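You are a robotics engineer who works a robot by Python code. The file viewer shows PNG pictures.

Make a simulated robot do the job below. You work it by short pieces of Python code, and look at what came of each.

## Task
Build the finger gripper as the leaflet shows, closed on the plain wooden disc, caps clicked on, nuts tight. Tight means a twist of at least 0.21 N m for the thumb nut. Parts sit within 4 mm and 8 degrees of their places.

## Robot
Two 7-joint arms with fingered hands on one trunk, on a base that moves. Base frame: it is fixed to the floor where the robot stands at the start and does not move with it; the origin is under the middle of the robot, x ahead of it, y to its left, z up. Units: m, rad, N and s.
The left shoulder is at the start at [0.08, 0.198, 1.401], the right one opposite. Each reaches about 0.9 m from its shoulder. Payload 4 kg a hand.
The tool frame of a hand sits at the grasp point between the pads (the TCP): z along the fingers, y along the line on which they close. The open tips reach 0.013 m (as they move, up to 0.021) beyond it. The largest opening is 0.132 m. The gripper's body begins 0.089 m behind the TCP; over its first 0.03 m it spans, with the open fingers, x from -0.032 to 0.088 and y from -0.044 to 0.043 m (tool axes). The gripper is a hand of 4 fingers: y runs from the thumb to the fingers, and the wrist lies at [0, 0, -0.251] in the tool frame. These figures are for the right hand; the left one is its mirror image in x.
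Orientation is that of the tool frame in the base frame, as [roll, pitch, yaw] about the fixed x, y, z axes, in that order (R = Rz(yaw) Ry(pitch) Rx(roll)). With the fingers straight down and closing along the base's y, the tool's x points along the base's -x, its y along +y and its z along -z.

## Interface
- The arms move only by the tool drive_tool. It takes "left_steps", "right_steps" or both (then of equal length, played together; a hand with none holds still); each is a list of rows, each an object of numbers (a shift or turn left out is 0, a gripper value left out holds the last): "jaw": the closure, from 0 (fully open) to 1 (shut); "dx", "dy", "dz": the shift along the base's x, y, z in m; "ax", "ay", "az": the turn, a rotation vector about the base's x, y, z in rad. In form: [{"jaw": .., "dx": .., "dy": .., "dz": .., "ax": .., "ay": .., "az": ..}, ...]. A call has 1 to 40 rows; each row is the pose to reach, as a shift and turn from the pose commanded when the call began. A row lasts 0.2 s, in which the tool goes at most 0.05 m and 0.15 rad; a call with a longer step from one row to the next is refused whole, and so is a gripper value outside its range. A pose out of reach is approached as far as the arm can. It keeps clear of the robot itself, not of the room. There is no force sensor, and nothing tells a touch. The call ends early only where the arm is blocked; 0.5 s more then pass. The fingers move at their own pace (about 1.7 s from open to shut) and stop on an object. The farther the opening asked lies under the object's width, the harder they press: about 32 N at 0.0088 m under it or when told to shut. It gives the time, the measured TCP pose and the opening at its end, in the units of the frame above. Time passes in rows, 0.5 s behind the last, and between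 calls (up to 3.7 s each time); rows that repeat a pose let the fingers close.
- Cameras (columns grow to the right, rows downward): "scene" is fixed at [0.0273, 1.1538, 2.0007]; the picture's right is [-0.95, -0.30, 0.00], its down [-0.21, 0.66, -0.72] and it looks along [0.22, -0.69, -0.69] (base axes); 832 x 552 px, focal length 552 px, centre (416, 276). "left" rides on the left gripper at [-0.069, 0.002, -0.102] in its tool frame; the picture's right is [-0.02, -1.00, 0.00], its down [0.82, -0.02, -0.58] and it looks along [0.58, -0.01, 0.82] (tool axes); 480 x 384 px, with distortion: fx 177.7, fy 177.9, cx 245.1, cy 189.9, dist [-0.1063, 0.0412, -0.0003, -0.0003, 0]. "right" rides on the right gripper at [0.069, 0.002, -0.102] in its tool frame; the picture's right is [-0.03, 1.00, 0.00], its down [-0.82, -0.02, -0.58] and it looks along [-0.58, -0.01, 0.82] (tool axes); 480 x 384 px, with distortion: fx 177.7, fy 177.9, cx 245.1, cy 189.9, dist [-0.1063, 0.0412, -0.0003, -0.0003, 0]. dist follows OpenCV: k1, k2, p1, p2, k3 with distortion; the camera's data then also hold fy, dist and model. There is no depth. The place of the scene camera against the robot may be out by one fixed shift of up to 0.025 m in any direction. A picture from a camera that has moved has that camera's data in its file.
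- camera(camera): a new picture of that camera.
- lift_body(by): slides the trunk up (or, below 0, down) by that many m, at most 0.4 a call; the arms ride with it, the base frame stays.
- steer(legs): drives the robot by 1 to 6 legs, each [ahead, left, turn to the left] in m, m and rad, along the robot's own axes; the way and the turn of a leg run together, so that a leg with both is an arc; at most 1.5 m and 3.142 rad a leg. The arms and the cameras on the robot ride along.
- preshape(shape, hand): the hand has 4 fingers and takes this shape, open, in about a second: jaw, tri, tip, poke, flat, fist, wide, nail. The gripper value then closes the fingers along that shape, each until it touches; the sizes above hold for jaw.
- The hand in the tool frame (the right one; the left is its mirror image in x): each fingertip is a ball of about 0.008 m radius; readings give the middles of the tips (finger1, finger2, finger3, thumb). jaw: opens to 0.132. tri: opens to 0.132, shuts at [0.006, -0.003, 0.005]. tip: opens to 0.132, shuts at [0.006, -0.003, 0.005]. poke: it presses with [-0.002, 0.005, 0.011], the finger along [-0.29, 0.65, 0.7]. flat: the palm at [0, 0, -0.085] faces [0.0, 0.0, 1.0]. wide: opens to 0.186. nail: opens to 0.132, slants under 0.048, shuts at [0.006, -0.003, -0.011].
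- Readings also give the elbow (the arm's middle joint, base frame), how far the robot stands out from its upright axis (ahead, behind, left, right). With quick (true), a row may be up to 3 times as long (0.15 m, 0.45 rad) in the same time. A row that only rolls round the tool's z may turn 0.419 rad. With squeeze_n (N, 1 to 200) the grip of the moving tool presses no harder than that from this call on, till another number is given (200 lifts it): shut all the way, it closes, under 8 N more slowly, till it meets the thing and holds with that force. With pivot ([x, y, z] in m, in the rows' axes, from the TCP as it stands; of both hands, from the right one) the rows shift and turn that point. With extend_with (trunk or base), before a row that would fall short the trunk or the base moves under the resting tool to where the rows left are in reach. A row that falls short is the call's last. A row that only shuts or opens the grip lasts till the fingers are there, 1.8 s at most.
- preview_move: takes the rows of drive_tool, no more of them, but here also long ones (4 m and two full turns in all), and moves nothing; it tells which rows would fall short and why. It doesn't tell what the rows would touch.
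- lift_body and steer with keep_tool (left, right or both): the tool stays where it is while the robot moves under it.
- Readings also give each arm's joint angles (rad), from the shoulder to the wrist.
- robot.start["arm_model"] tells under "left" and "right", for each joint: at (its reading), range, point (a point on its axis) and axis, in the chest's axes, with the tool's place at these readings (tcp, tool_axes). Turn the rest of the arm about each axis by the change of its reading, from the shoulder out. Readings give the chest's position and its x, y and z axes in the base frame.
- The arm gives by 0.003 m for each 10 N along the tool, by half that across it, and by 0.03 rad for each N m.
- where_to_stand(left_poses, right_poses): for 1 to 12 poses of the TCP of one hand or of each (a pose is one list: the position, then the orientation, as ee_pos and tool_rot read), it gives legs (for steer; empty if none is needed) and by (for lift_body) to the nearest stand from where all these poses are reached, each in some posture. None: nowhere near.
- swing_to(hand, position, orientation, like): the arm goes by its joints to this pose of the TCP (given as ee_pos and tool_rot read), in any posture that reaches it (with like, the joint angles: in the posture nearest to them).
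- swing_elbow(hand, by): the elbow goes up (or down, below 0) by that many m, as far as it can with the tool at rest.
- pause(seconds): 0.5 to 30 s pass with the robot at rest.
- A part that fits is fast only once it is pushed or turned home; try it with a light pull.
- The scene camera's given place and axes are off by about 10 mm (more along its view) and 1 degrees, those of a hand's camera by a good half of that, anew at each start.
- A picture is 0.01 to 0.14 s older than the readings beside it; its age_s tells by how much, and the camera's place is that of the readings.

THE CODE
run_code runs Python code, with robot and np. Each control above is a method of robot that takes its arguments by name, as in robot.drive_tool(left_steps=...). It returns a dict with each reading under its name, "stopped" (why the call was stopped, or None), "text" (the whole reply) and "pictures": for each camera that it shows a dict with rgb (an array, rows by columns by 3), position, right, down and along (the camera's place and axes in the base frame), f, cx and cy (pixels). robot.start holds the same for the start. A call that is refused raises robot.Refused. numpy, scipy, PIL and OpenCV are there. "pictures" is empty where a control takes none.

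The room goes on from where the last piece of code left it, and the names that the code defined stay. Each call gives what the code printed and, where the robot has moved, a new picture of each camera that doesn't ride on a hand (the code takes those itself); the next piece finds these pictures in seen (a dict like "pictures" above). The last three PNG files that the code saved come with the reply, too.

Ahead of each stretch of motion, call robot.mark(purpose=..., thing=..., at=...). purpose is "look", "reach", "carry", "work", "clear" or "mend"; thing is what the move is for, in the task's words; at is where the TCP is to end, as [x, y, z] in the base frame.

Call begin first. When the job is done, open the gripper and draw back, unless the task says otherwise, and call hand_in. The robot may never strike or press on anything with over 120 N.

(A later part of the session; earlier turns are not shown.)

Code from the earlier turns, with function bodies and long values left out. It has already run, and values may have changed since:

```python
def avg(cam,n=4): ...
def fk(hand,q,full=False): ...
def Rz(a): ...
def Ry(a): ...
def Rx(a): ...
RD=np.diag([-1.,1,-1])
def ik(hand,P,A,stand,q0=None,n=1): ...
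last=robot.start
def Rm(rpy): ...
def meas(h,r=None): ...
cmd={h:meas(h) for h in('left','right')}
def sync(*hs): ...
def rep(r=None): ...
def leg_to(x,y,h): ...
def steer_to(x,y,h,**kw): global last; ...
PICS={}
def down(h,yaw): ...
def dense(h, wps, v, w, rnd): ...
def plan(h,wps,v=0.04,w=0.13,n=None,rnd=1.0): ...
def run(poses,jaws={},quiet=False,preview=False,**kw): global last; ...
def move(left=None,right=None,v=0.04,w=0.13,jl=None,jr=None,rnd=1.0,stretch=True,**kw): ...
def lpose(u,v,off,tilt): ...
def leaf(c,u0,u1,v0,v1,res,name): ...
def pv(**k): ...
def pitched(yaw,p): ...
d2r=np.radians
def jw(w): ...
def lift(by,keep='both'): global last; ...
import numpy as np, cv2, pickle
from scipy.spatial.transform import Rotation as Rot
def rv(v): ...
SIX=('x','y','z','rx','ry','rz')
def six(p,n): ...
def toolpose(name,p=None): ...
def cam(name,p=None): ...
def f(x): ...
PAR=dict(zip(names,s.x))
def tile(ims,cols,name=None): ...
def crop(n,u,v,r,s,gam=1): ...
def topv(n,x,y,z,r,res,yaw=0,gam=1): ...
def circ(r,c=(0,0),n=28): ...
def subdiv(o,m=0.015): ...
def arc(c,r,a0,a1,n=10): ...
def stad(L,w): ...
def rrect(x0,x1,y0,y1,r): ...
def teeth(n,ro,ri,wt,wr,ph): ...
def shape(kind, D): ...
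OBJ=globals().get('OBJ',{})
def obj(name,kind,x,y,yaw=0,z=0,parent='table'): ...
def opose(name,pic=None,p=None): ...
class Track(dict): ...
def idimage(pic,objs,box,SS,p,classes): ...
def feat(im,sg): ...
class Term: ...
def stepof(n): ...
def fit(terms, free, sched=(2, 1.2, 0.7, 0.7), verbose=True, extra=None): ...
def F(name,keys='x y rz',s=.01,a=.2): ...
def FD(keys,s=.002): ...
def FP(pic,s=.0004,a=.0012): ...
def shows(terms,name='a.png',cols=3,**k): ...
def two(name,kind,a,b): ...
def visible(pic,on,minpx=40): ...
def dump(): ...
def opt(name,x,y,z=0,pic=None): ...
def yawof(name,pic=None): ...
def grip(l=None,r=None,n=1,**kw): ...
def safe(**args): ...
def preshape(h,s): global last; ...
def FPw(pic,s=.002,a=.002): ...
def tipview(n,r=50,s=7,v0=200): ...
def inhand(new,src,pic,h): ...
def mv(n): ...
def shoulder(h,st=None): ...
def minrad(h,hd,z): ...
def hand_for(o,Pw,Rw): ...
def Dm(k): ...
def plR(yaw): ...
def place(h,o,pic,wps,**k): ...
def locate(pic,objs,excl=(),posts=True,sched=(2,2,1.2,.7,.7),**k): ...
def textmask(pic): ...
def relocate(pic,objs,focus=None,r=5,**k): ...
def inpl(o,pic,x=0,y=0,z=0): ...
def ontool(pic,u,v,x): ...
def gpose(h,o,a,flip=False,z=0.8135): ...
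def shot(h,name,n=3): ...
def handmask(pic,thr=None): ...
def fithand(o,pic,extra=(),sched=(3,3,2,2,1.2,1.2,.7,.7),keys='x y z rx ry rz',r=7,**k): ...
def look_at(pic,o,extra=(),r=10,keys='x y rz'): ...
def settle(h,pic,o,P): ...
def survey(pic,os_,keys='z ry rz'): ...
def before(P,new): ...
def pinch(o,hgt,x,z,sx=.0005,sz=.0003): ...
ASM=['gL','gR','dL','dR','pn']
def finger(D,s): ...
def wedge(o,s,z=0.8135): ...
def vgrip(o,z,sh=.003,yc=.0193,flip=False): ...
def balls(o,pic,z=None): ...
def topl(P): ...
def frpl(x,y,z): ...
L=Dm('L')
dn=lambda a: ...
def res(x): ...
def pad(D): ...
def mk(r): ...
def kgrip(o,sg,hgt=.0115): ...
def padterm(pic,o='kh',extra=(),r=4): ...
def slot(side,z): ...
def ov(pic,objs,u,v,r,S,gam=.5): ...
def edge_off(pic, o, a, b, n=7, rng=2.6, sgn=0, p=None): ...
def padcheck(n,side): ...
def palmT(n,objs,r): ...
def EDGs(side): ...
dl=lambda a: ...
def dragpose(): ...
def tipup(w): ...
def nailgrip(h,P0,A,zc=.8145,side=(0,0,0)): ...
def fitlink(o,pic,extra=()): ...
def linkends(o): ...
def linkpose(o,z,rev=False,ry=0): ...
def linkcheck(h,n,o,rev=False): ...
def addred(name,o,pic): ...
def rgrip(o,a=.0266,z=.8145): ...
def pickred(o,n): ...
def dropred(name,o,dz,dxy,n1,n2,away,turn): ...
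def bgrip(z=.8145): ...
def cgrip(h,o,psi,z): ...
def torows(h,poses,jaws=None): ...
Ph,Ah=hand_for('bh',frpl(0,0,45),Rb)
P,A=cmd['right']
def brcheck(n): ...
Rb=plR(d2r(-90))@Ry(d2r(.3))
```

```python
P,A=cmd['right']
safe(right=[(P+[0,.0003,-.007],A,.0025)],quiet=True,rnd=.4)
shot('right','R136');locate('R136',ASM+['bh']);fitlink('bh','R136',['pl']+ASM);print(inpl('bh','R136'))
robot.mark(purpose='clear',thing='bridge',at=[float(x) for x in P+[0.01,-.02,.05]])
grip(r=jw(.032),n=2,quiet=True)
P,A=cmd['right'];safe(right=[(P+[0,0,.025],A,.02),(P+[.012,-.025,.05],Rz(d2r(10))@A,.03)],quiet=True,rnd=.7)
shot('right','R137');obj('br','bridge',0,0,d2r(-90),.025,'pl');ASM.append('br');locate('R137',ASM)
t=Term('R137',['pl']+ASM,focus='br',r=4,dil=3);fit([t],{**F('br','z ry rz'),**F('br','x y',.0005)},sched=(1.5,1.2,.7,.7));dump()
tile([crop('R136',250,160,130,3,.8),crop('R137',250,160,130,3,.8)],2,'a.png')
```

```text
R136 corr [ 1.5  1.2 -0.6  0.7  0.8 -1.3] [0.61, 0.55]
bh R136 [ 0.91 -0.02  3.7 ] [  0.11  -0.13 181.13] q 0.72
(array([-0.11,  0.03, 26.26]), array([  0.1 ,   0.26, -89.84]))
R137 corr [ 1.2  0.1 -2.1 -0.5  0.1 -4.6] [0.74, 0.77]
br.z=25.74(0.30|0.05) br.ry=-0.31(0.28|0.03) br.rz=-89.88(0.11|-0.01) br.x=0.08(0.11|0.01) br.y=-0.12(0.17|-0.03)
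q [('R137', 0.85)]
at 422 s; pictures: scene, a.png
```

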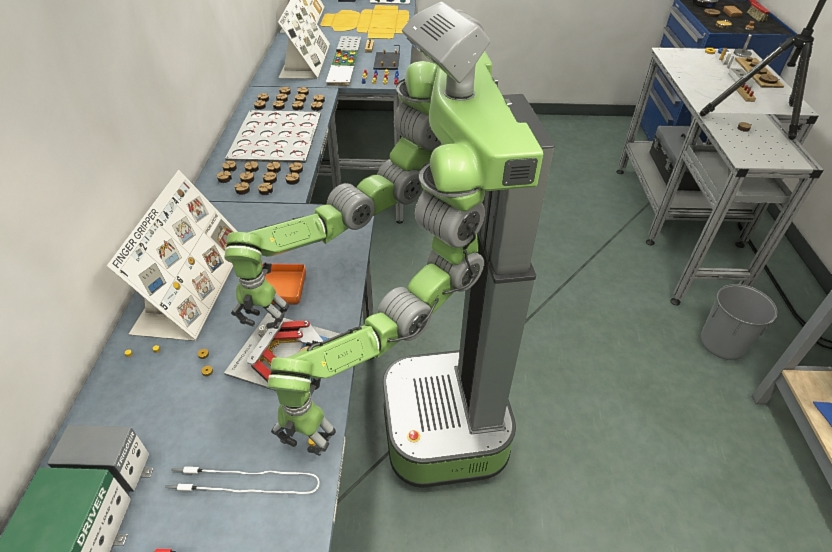

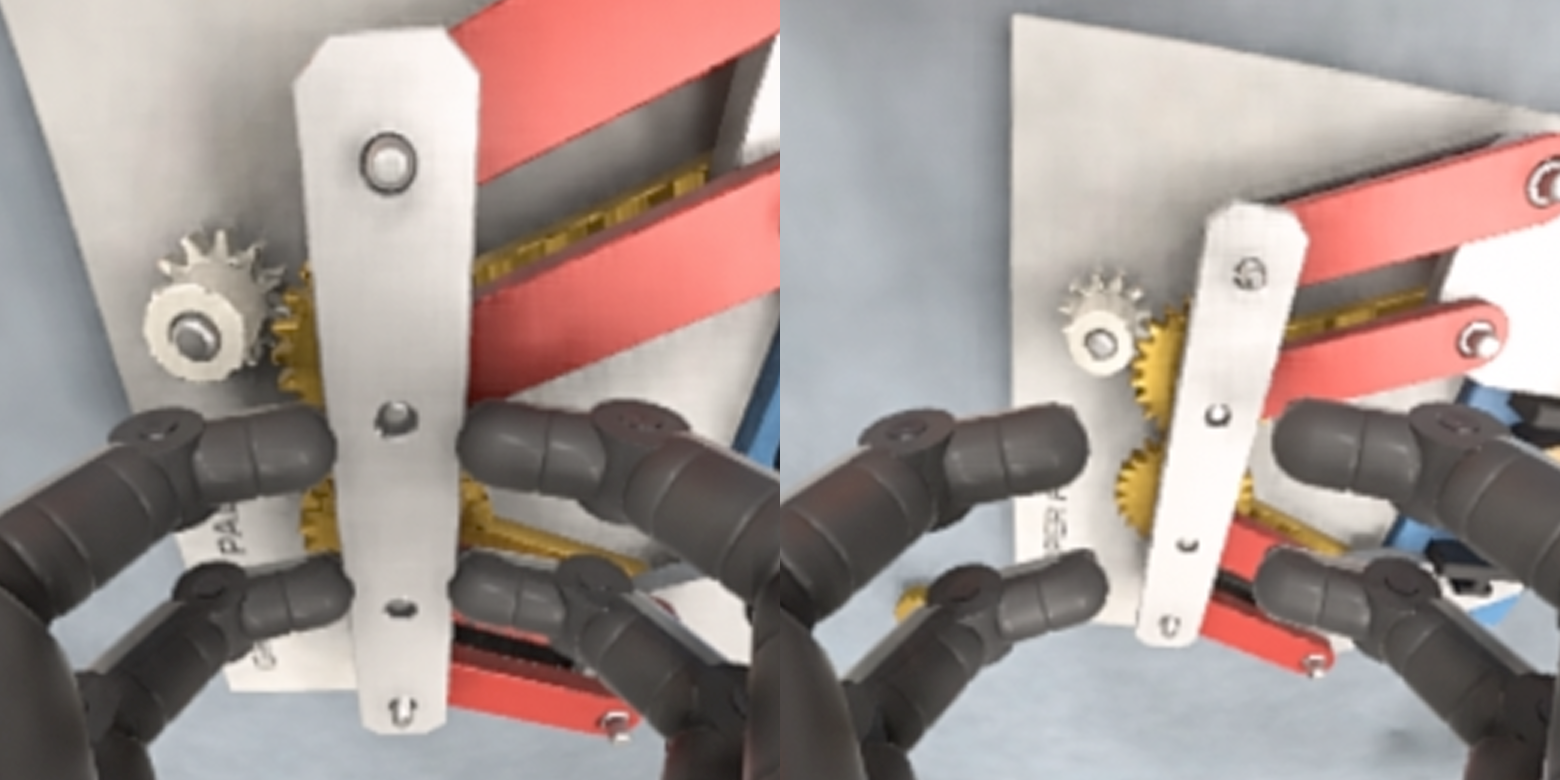

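```python
PAR['br.ry']=0
Pc,Ac=cgrip('right','cap4',90,.8185);S=shoulder('right');print(Pc,np.linalg.norm((Pc-S)[:2]))
robot.mark(purpose='reach',thing='cap',at=[float(x) for x in Pc])
safe(right=[([.80,.12,.895],dn(95)),([.835,-.07,.885],Ac),(Pc+[0,0,.033],Ac,.03)],v=.048,rnd=1.2,jr=jw(.027))
shot('right','R138');t=look_at('R138','cap4',keys='x y')
tile([crop('R138',250,160,100,4,.8),t.show(S=10)],2,'a.png')
```

```text
[ 0.8224 -0.1494  0.8185] 0.39556207413781247
t 426.3 stopped None base [0.2663, 0.0089, 0.456] chest z 1.279
  left [0.4631 0.6087 0.8605] rot [3.138, -0.004, 1.545] w 0.0274 err mm [-0.5  0.7 -1.4] deg [0. 0. 0.] q [0.618, -0.185, 1.25, 0.785, 0.866, -2.335, -0.234]
  right [ 0.8219 -0.1491  0.8536] rot [3.139, -0.001, -1.568] w 0.0275 err mm [-0.5  0.3  2.1] deg [-0.06  0.15  0.16] q [0.497, -0.431, 1.436, 0.808, 2.307, 2.288, -0.88]
cap4 [ 821.9 -166.9] yaw 0.0 dz -0.0 q 0.89
at 426 s; pictures: scene, a.png
```

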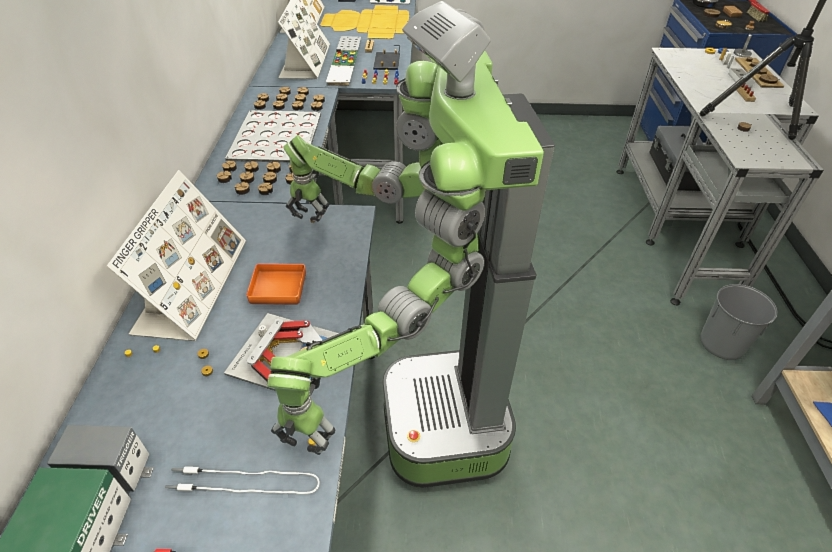

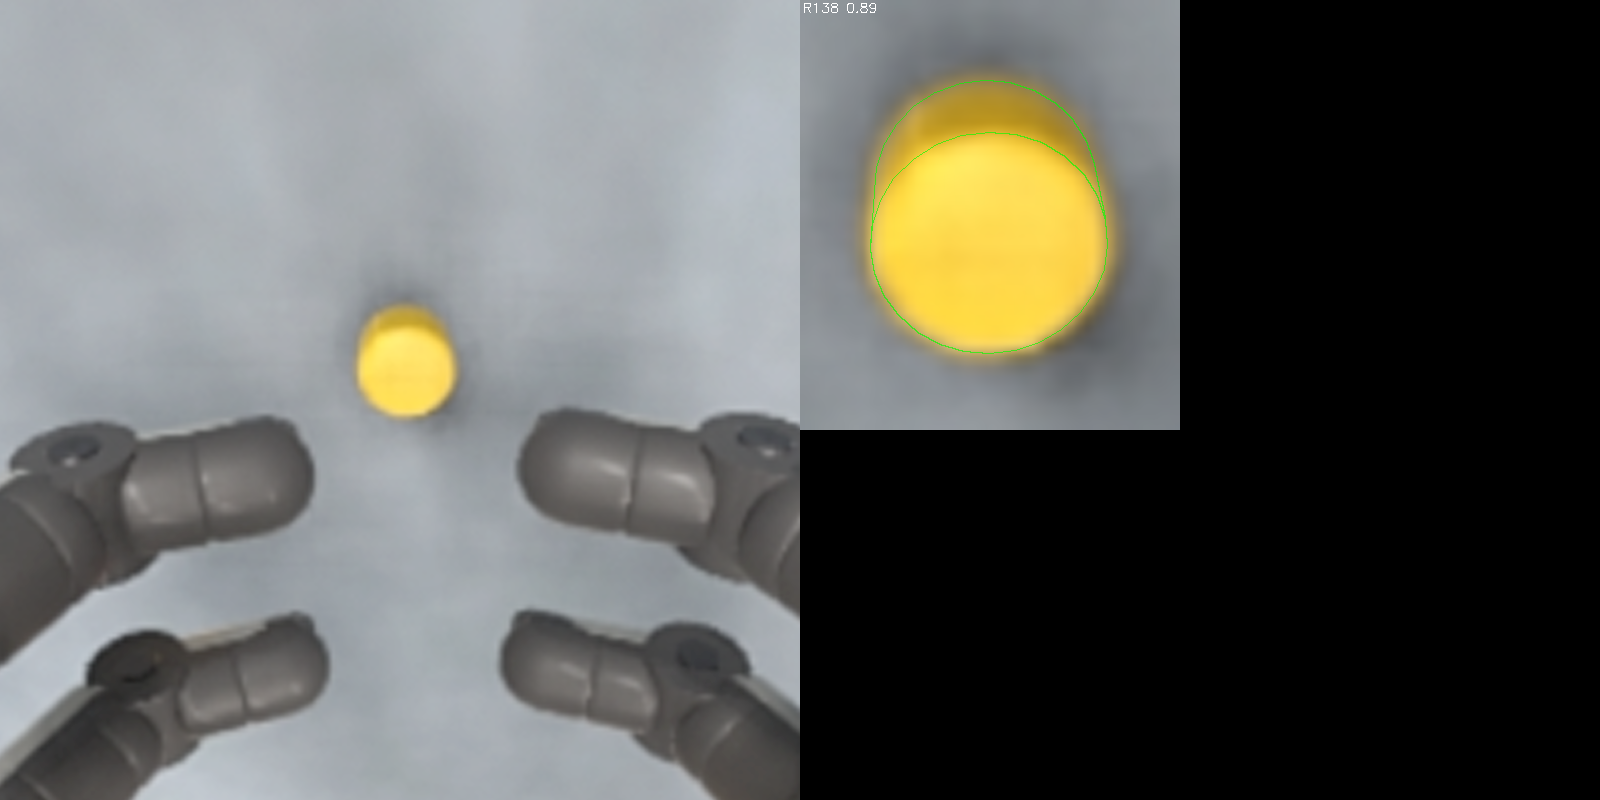

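```python
Pc,Ac=cgrip('right','cap4',90,.8182)
safe(right=[(Pc+[0,0,.014],Ac,.018),(Pc,Ac,.008)],rnd=.6,quiet=True)
def capsettle(h,n,o,Pc):
    shot(h,n);t=Term(n,o,r=5,dil=3);fit([t],{n+'.x':(0,.003),n+'.y':(0,.003),n+'.z':(-.0007,.0008)},sched=(3,2,1.2,.7,.7),verbose=0);inhand('ch',o,n,h)
    e=toolpose(n)[0]-Pc;print('tcp-aim',np.round(e*1e3,1),'in hand',np.round(six(PAR,'ch')[:3]*1e3,1),PICS[n]['P'],last[h+'_fingertips']);return e,t
e,t=capsettle('right','R139','cap4',Pc)
tile([crop('R139',255,175,50,8,.8),t.show(S=10)],2,'a.png')
```

```text
tcp-aim [-0.3 -0.3 -1.7] in hand [-17.7  -0.2   3.6] [ 0.8224 -0.1498  0.817 ] [[0.0173, 0.0216, -0.0118], [-0.0185, 0.0224, -0.0114], [-0.0182, -0.022, -0.0114], [0.0178, -0.0212, -0.0109]]
at 428 s; pictures: scene, a.png
```

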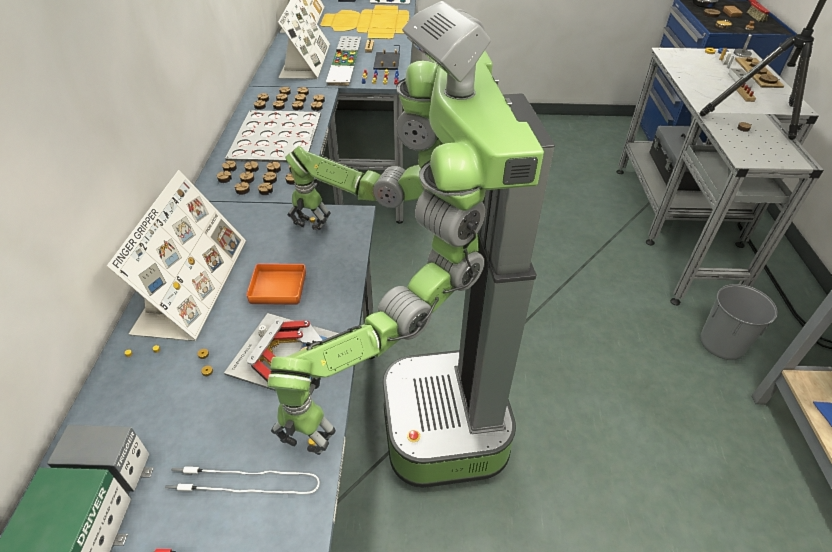

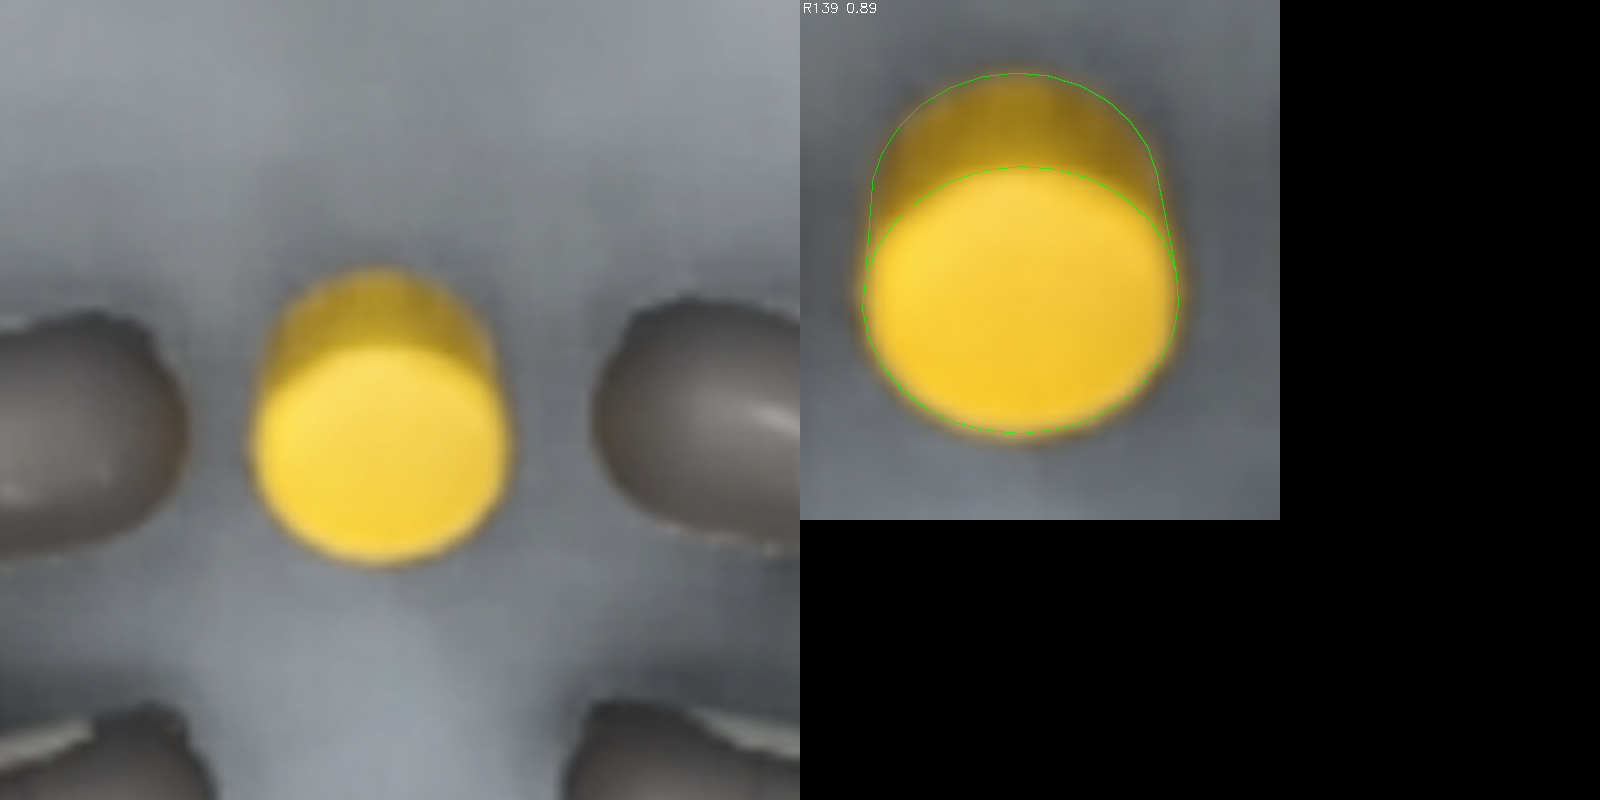

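```python
def capfit(n,extra=(),z0=None):
    z0=PAR['ch.z'] if z0 is None else z0
    fr={**F('ch','x y'),'ch.z':(z0,.0005),'ch.rx':(0,.03),'ch.ry':(0,.05)}
    t=Term(n,['ch']+list(extra),focus='ch',r=4,dil=3);fit([t],fr,sched=(2,1.2,.7,.7),verbose=0)
    e=six(PAR,'ch');print('ch',n,np.round(e[:3]*1e3,2),np.round(np.degrees(e[3:5]),1),'q %.2f'%t.q);return t
def cappick(h,n):
    P,A=cmd[h]
    grip(**{h[0]:1.},n=4,squeeze_n=5,quiet=True)
    run({h:[(P+[0,0,z],A) for z in(.004,.012)]},quiet=True)
    print(last[h+'_width'],last[h+'_fingertips'])
    shot(h,n);PAR['ch.rx']=PAR['ch.ry']=PAR['ch.rz']=0;t=capfit(n)
    tile([crop(n,253,185,50,8,.8),t.show(S=10)],2,'a.png');return t
t=cappick('right','R140')
```

```text
0.0066 [[0.0184, 0.0133, -0.011], [-0.0175, 0.0067, -0.0118], [-0.018, -0.0066, -0.0118], [0.019, -0.0153, -0.0116]]
ch R140 [-16.94  -0.21   3.69] [-0.6 -0.5] q 0.92
at 430 s; pictures: scene, a.png
```

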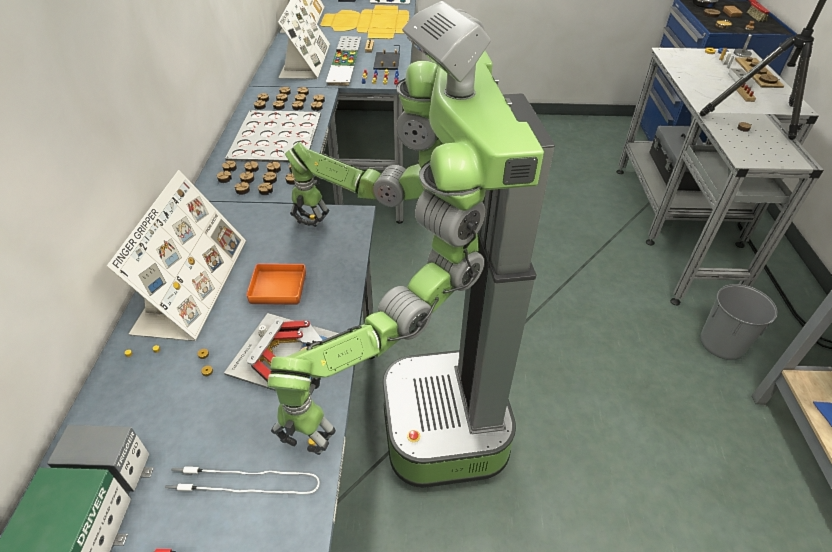

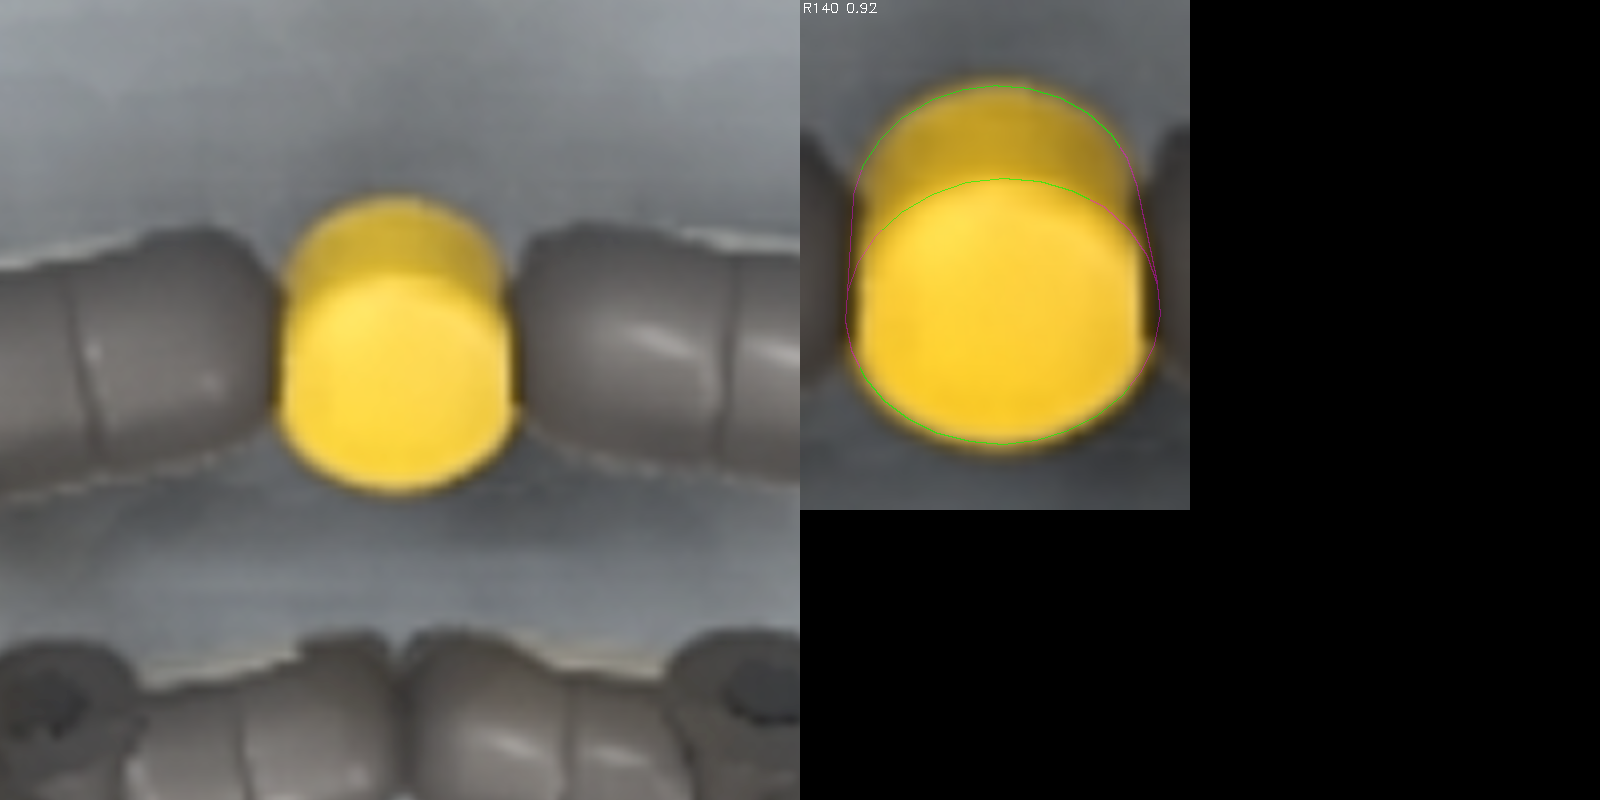

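```python
def pinxy(o): return topl(opt(o,L,0))[:2]
def cappose(h,xy,z,psi):
    A=down(h,d2r(psi));e=six(PAR,'ch');return frpl(xy[0],xy[1],z)-(A@RD)@e[:3],A
xy=pinxy('rLi');print(xy)
Ph,Ah=cappose('right',xy,54,178.6)
robot.mark(purpose='carry',thing='cap',at=[float(x) for x in Ph-[0,0,.028]])
P,A=cmd['right']
safe(right=[(P+[.004,.008,.025],A,.018),([.835,-.04,.888],dn(108),.04),([.76,.17,.895],dn(140)),(Ph+[.03,-.05,.012],dn(175)),(Ph,Ah,.025)],v=.046,w=.145,rnd=1.4)
def capcheck(h,n,lk,others=()):
    shot(h,n);locate(n,ASM+['ch']);t=capfit(n,['pl']+ASM)
    t2=Term(n,['pl']+ASM+['ch'],focus=[lk],r=3,dil=3);fit([t2],{**F(lk,'rz')},sched=(1.5,1.2,.7),verbose=0)
    print('cap',inpl('ch',n)[0],'link end',np.round(pinxy(lk),2),'err',np.round((toolpose(n)[0]-cmd[h][0])*1e3,1),'meas err',np.round((meas(h)[0]-cmd[h][0])*1e3,1))
    tile([crop(n,253,150,66,6,.9),ov(n,['pl']+ASM+['ch'],253,150,66,6,.9)],2,'a.png')
capcheck('right','R141','rLi')
```

```text
[-69.1019  54.2297]
t 434.9 stopped None base [0.2663, 0.0089, 0.456] chest z 1.2795
  left [0.4638 0.6097 0.8606] rot [3.138, -0.004, 1.545] w 0.0274 err mm [ 0.2  1.7 -1.3] deg [0. 0. 0.] q [0.616, -0.19, 1.255, 0.787, 0.866, -2.337, -0.23]
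  right [0.6098 0.4338 0.881 ] rot [-3.141, -0.003, -0.025] w 0.0066 err mm [ 0.6 -0.5 -0.2] deg [ 0.03 -0.17 -0.03] q [-0.803, 0.735, 0.574, 0.34, 2.471, 2.016, -0.958]
R141 corr [ 0.2  0.4 -1.7 -0.  -0.9  1.2] [0.48, 0.55]
ch R141 [-16.64  -0.23   3.44] [-2.   2.7] q 0.48
cap [-68.64  54.2   51.88] link end [-69.56  53.14] err [ 0.8 -0.1 -1.9] meas err [ 0.6 -0.5 -0.2]
at 435 s; pictures: scene, a.png
```

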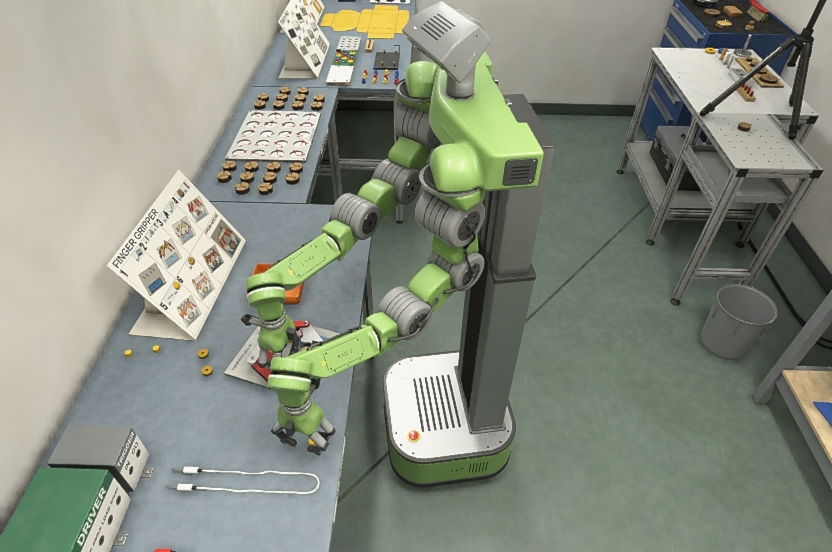

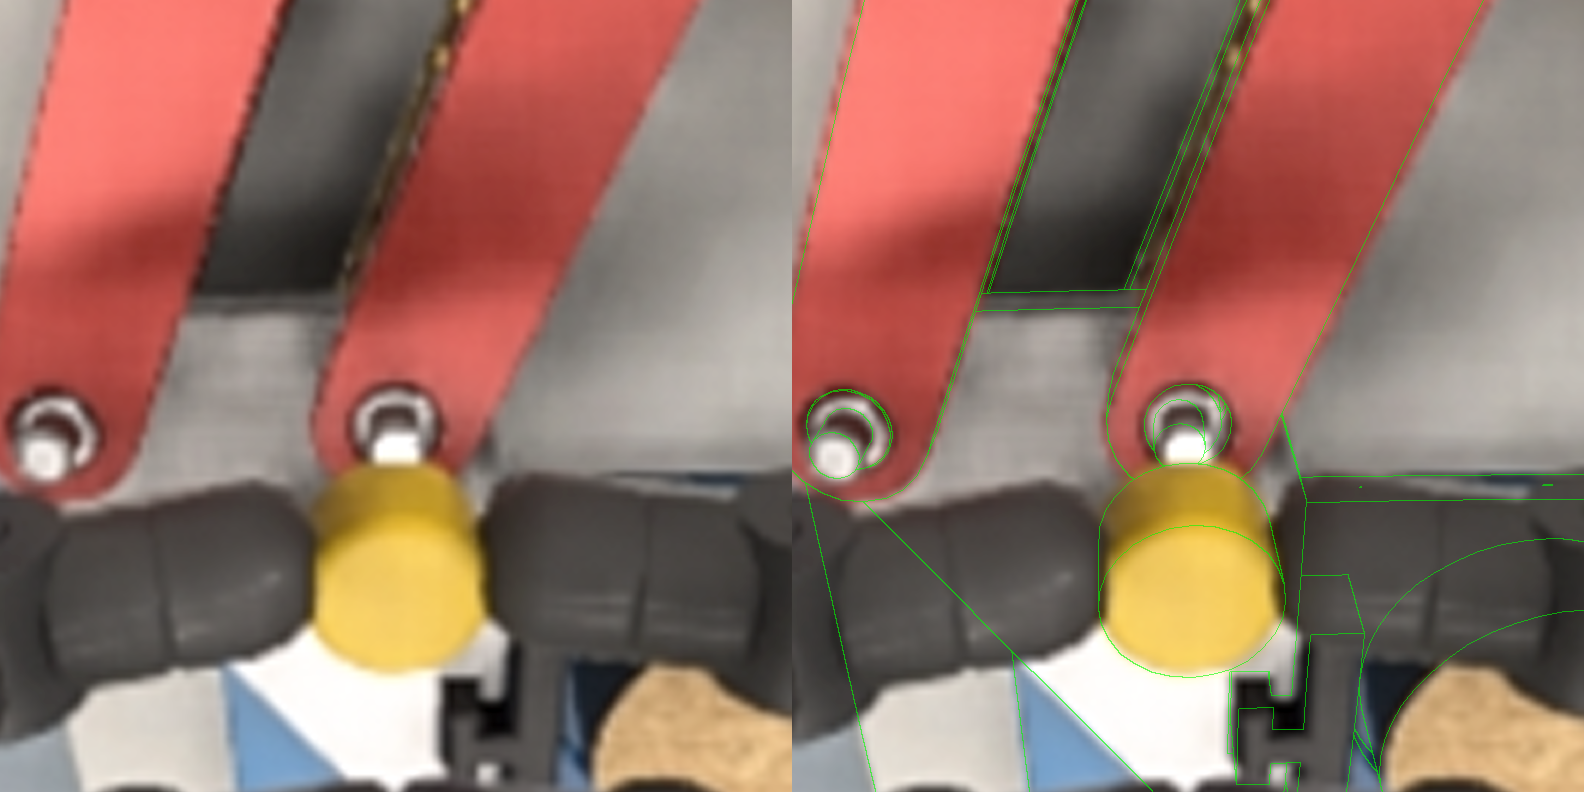

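```python
PAR['gL.rz']=PAR['rLi.rz'];PAR['ch.x']=-.0168;PAR['ch.z']=.0036;PAR['ch.rx']=PAR['ch.ry']=0
xy=np.array([-69.4,53.35])
cmd['right']=toolpose('R141')
safe(right=[cappose('right',xy,33.5,178.6)+(.008,)],quiet=True,rnd=.8)
capcheck('right','R142','rLi')
```

```text
R142 corr [ 1.2  0.2 -1.1  1.6 -1.   0.9] [0.52, 0.45]
ch R142 [-16.65  -0.17   3.52] [-1.3  0.5] q 0.63
cap [-69.92  52.8   32.7 ] link end [-69.62  53.  ] err [-0.4 -0.5 -0.8] meas err [-1.6 -0.7  0.4]
at 436 s; pictures: scene, a.png
```

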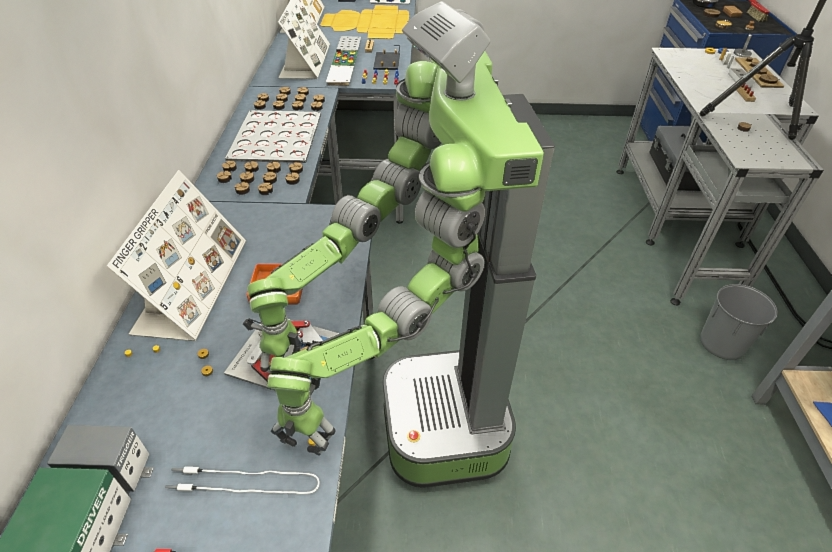

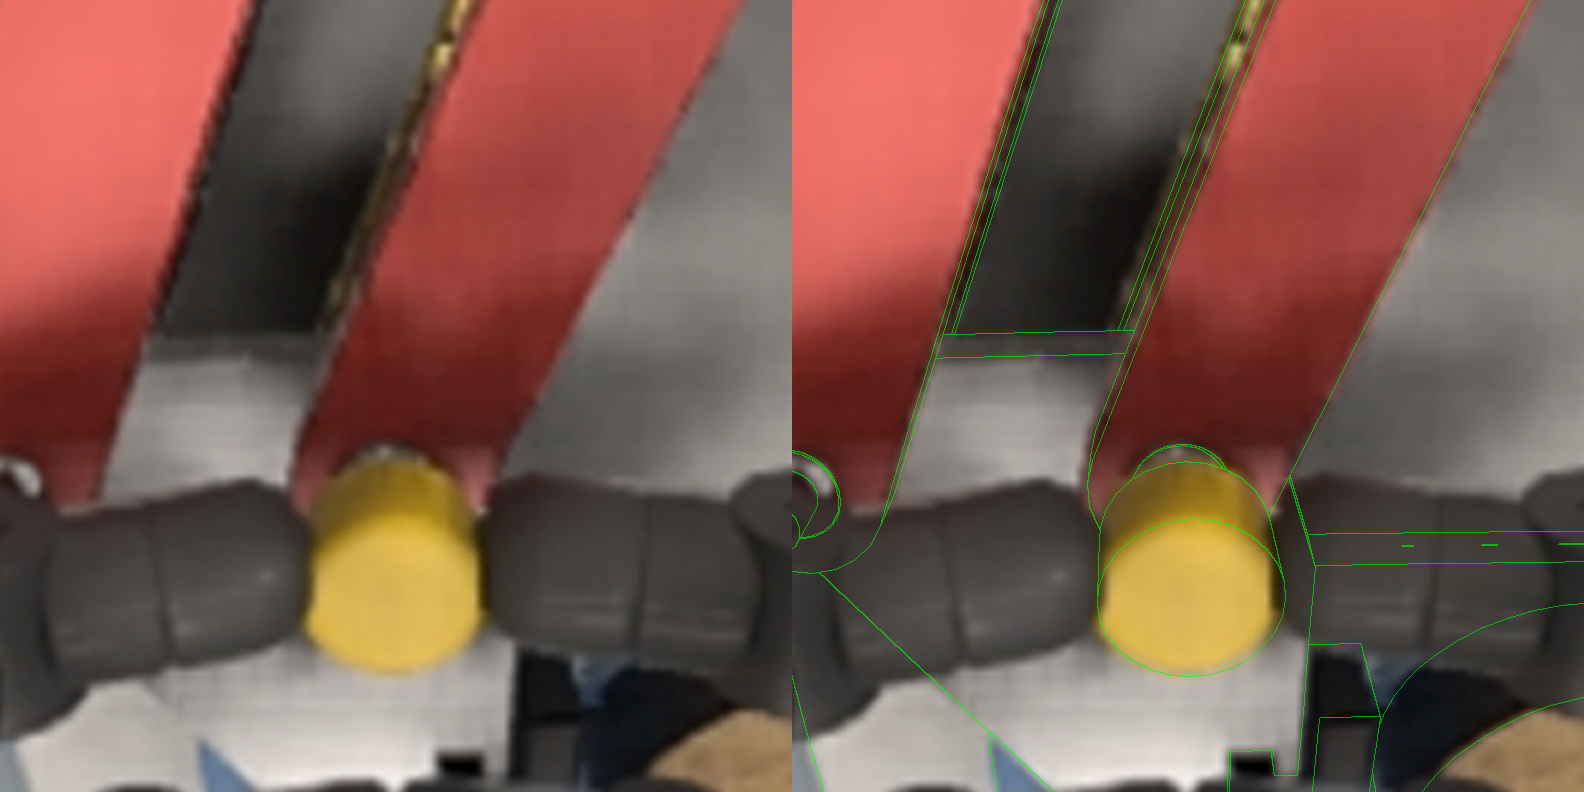

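```python
xy=np.array([-69.5,53.2]);cmd['right']=toolpose('R142')
safe(right=[cappose('right',xy,32.2,178.6)+(.002,),cappose('right',xy,27.0,178.6)+(.002,)],quiet=True,rnd=.4)
capcheck('right','R143','rLi');print(last['right_fingertips'])
```

```text
R143 corr [-0.9  1.1  0.5  4.2  1.   5.5] [0.33, 0.26]
ch R143 [-16.5   -0.35   3.22] [-1.1  0.7] q 0.85
cap [-69.64  52.37  28.15] link end [-70.29  51.31] err [-0.  -1.   1.6] meas err [ 0.9 -2.2  1.1]
[[0.018, 0.0127, -0.0105], [-0.0175, 0.0067, -0.0118], [-0.018, -0.0066, -0.0118], [0.0173, -0.0144, -0.011]]
at 437 s; pictures: scene, a.png
```

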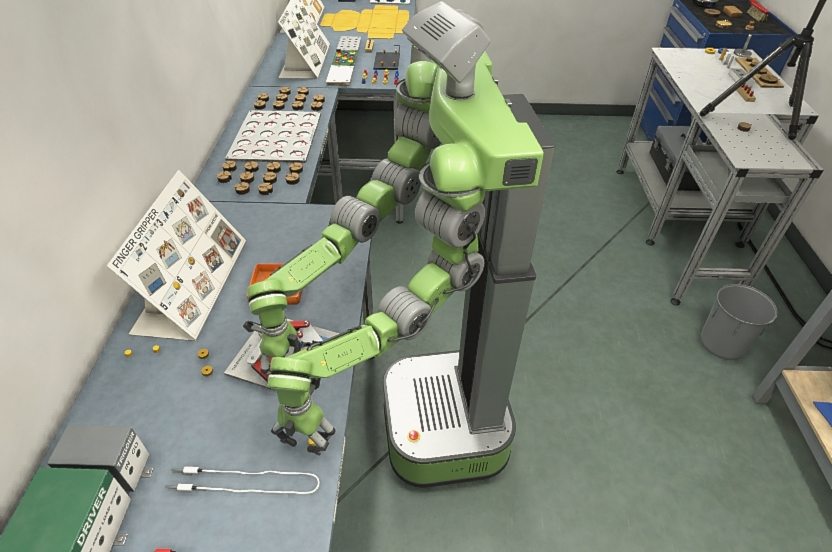

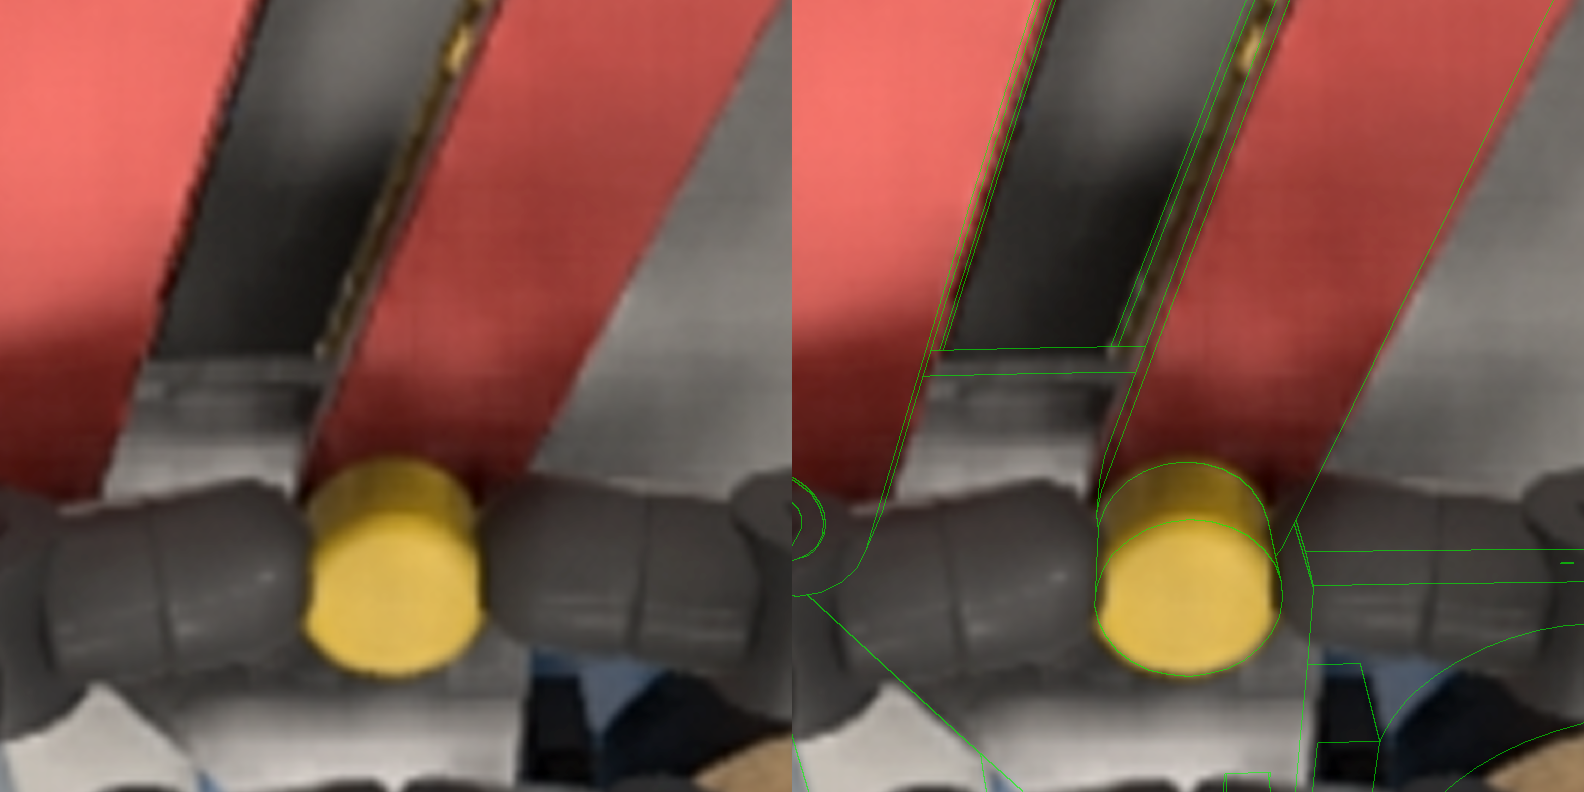

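```python
def setlink(side,a):
    s='L' if side>0 else 'R'
    for o in('g'+s,'d'+s,'r'+s+'i','r'+s+'o'): PAR[o+'.rz']=a
    p=topl(opt('g'+s,L,0));f='f'+s;PAR[f+'.x'],PAR[f+'.y']=p[0]*1e-3+.0002,p[1]*1e-3;PAR[f+'.rz']=side*np.pi/2
    q=topl(slot(side,8)[0]);PAR['k'+s+'.x'],PAR['k'+s+'.y'],PAR['k'+s+'.rz']=q[0]*1e-3,q[1]*1e-3,side*np.pi/2
    for o,lk in(('c'+s+'i','r'+s+'i'),('c'+s+'o','r'+s+'o')):
        if o in OBJ: PAR[o+'.x'],PAR[o+'.y']=pinxy(lk)*1e-3
def locate2(pic,extra=(),links=('rLi','rLo','rRi','rRo'),verbose=True):
    objs=['pl']+ASM+list(extra);T=[Term(pic,objs,focus='pl:palm',r=3,dil=7,SS=3,excl=[textmask(pic)],sd=.1)];fr=FP(pic,.002,.002)
    for o in ['br']+list(links):
        try:
            t=Term(pic,objs,focus=o,r=3,dil=5,SS=3,sd=.1)
            if t.m.sum()>300:
                T.append(t)
                if o!='br': fr.update({o+'.rz':.03})
        except Exception as e: pass
    fit(T,fr,sched=(2,1.5,1.2,.7,.7),verbose=0)
    if verbose: print(pic,'corr',np.round(six(PAR,pic)*1e3,1),[round(float(t.q),2) for t in T],{o:round(float(np.degrees(PAR[o+'.rz'])),2) for o in links if o+'.rz' in fr})
    return T
setlink(1,d2r(158.7))
for k in SIX:PAR['R143.'+k]=0
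T=locate2('R143',['ch']);print(inpl('ch','R143'),pinxy('rLi'))
tile([ov('R143',['pl']+ASM+['ch'],240,192,190,3,.9)],1,'a.png')
```

```text
R143 corr [-1.1  0.8  1.1 -1.1 -4.8  2.9] [0.35, 0.53, 0.3, 0.57, 0.48, 0.28] {'rLi': 160.38, 'rLo': 157.35, 'rRi': -156.07, 'rRo': -154.73}
(array([-69.77,  52.01,  28.92]), array([  -0.93,    0.65, -179.98])) [-70.8811  49.7068]
at 437 s; pictures: a.png
```

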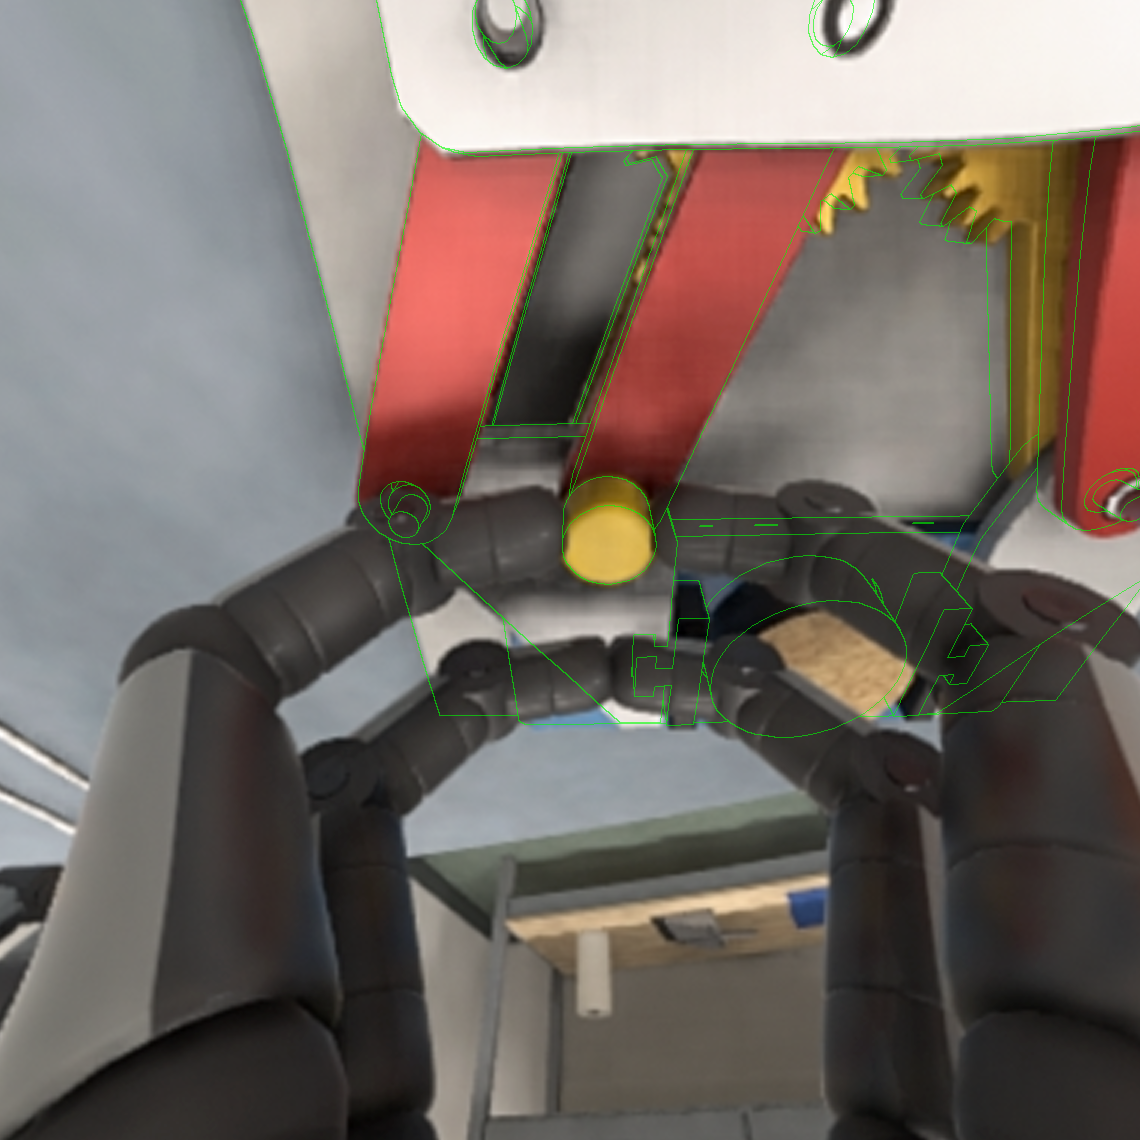

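```python
setlink(1,d2r(157.6));setlink(-1,d2r(203.6))
def locate3(pic,extra=()):
    objs=['pl']+ASM+list(extra);T=[Term(pic,objs,focus=['pl:palm','br','rLi','rLo','rRi','rRo','disc','gL','gR'],r=7,dil=7,SS=2,excl=[textmask(pic)],sd=.05)]
    fit(T,FP(pic,.003,.002),sched=(4,4,3,3,2,2),verbose=0);return T
for k in SIX:PAR['R143.'+k]=0
PAR['R143.z']=-.002
T=locate3('R143',['ch']);print(np.round(six(PAR,'R143')*1e3,1),T[0].q)
T=locate2('R143',['ch']);print(inpl('ch','R143'),pinxy('rLi'))
tile([ov('R143',['pl']+ASM+['ch'],240,192,190,3,.9)],1,'a.png')
tile([crop('R142',300,110,110,3,.9),crop('R143',300,110,110,3,.9)],2,'b.png')
```

```text
[-0.7  1.9 -1.5  8.4  0.6  4.5] 0.6985910976872745
R143 corr [-0.7  2.1 -2.   1.5 -2.2  1. ] [0.55, 0.67, 0.63, 0.66, 0.73, 0.88] {'rLi': 158.14, 'rLo': 156.82, 'rRi': 203.94, 'rRo': 204.67}
(array([-69.42,  53.3 ,  25.75]), array([ -1.07,   0.5 , 179.91])) [-69.8432  52.4481]
at 437 s; pictures: a.png, b.png
```

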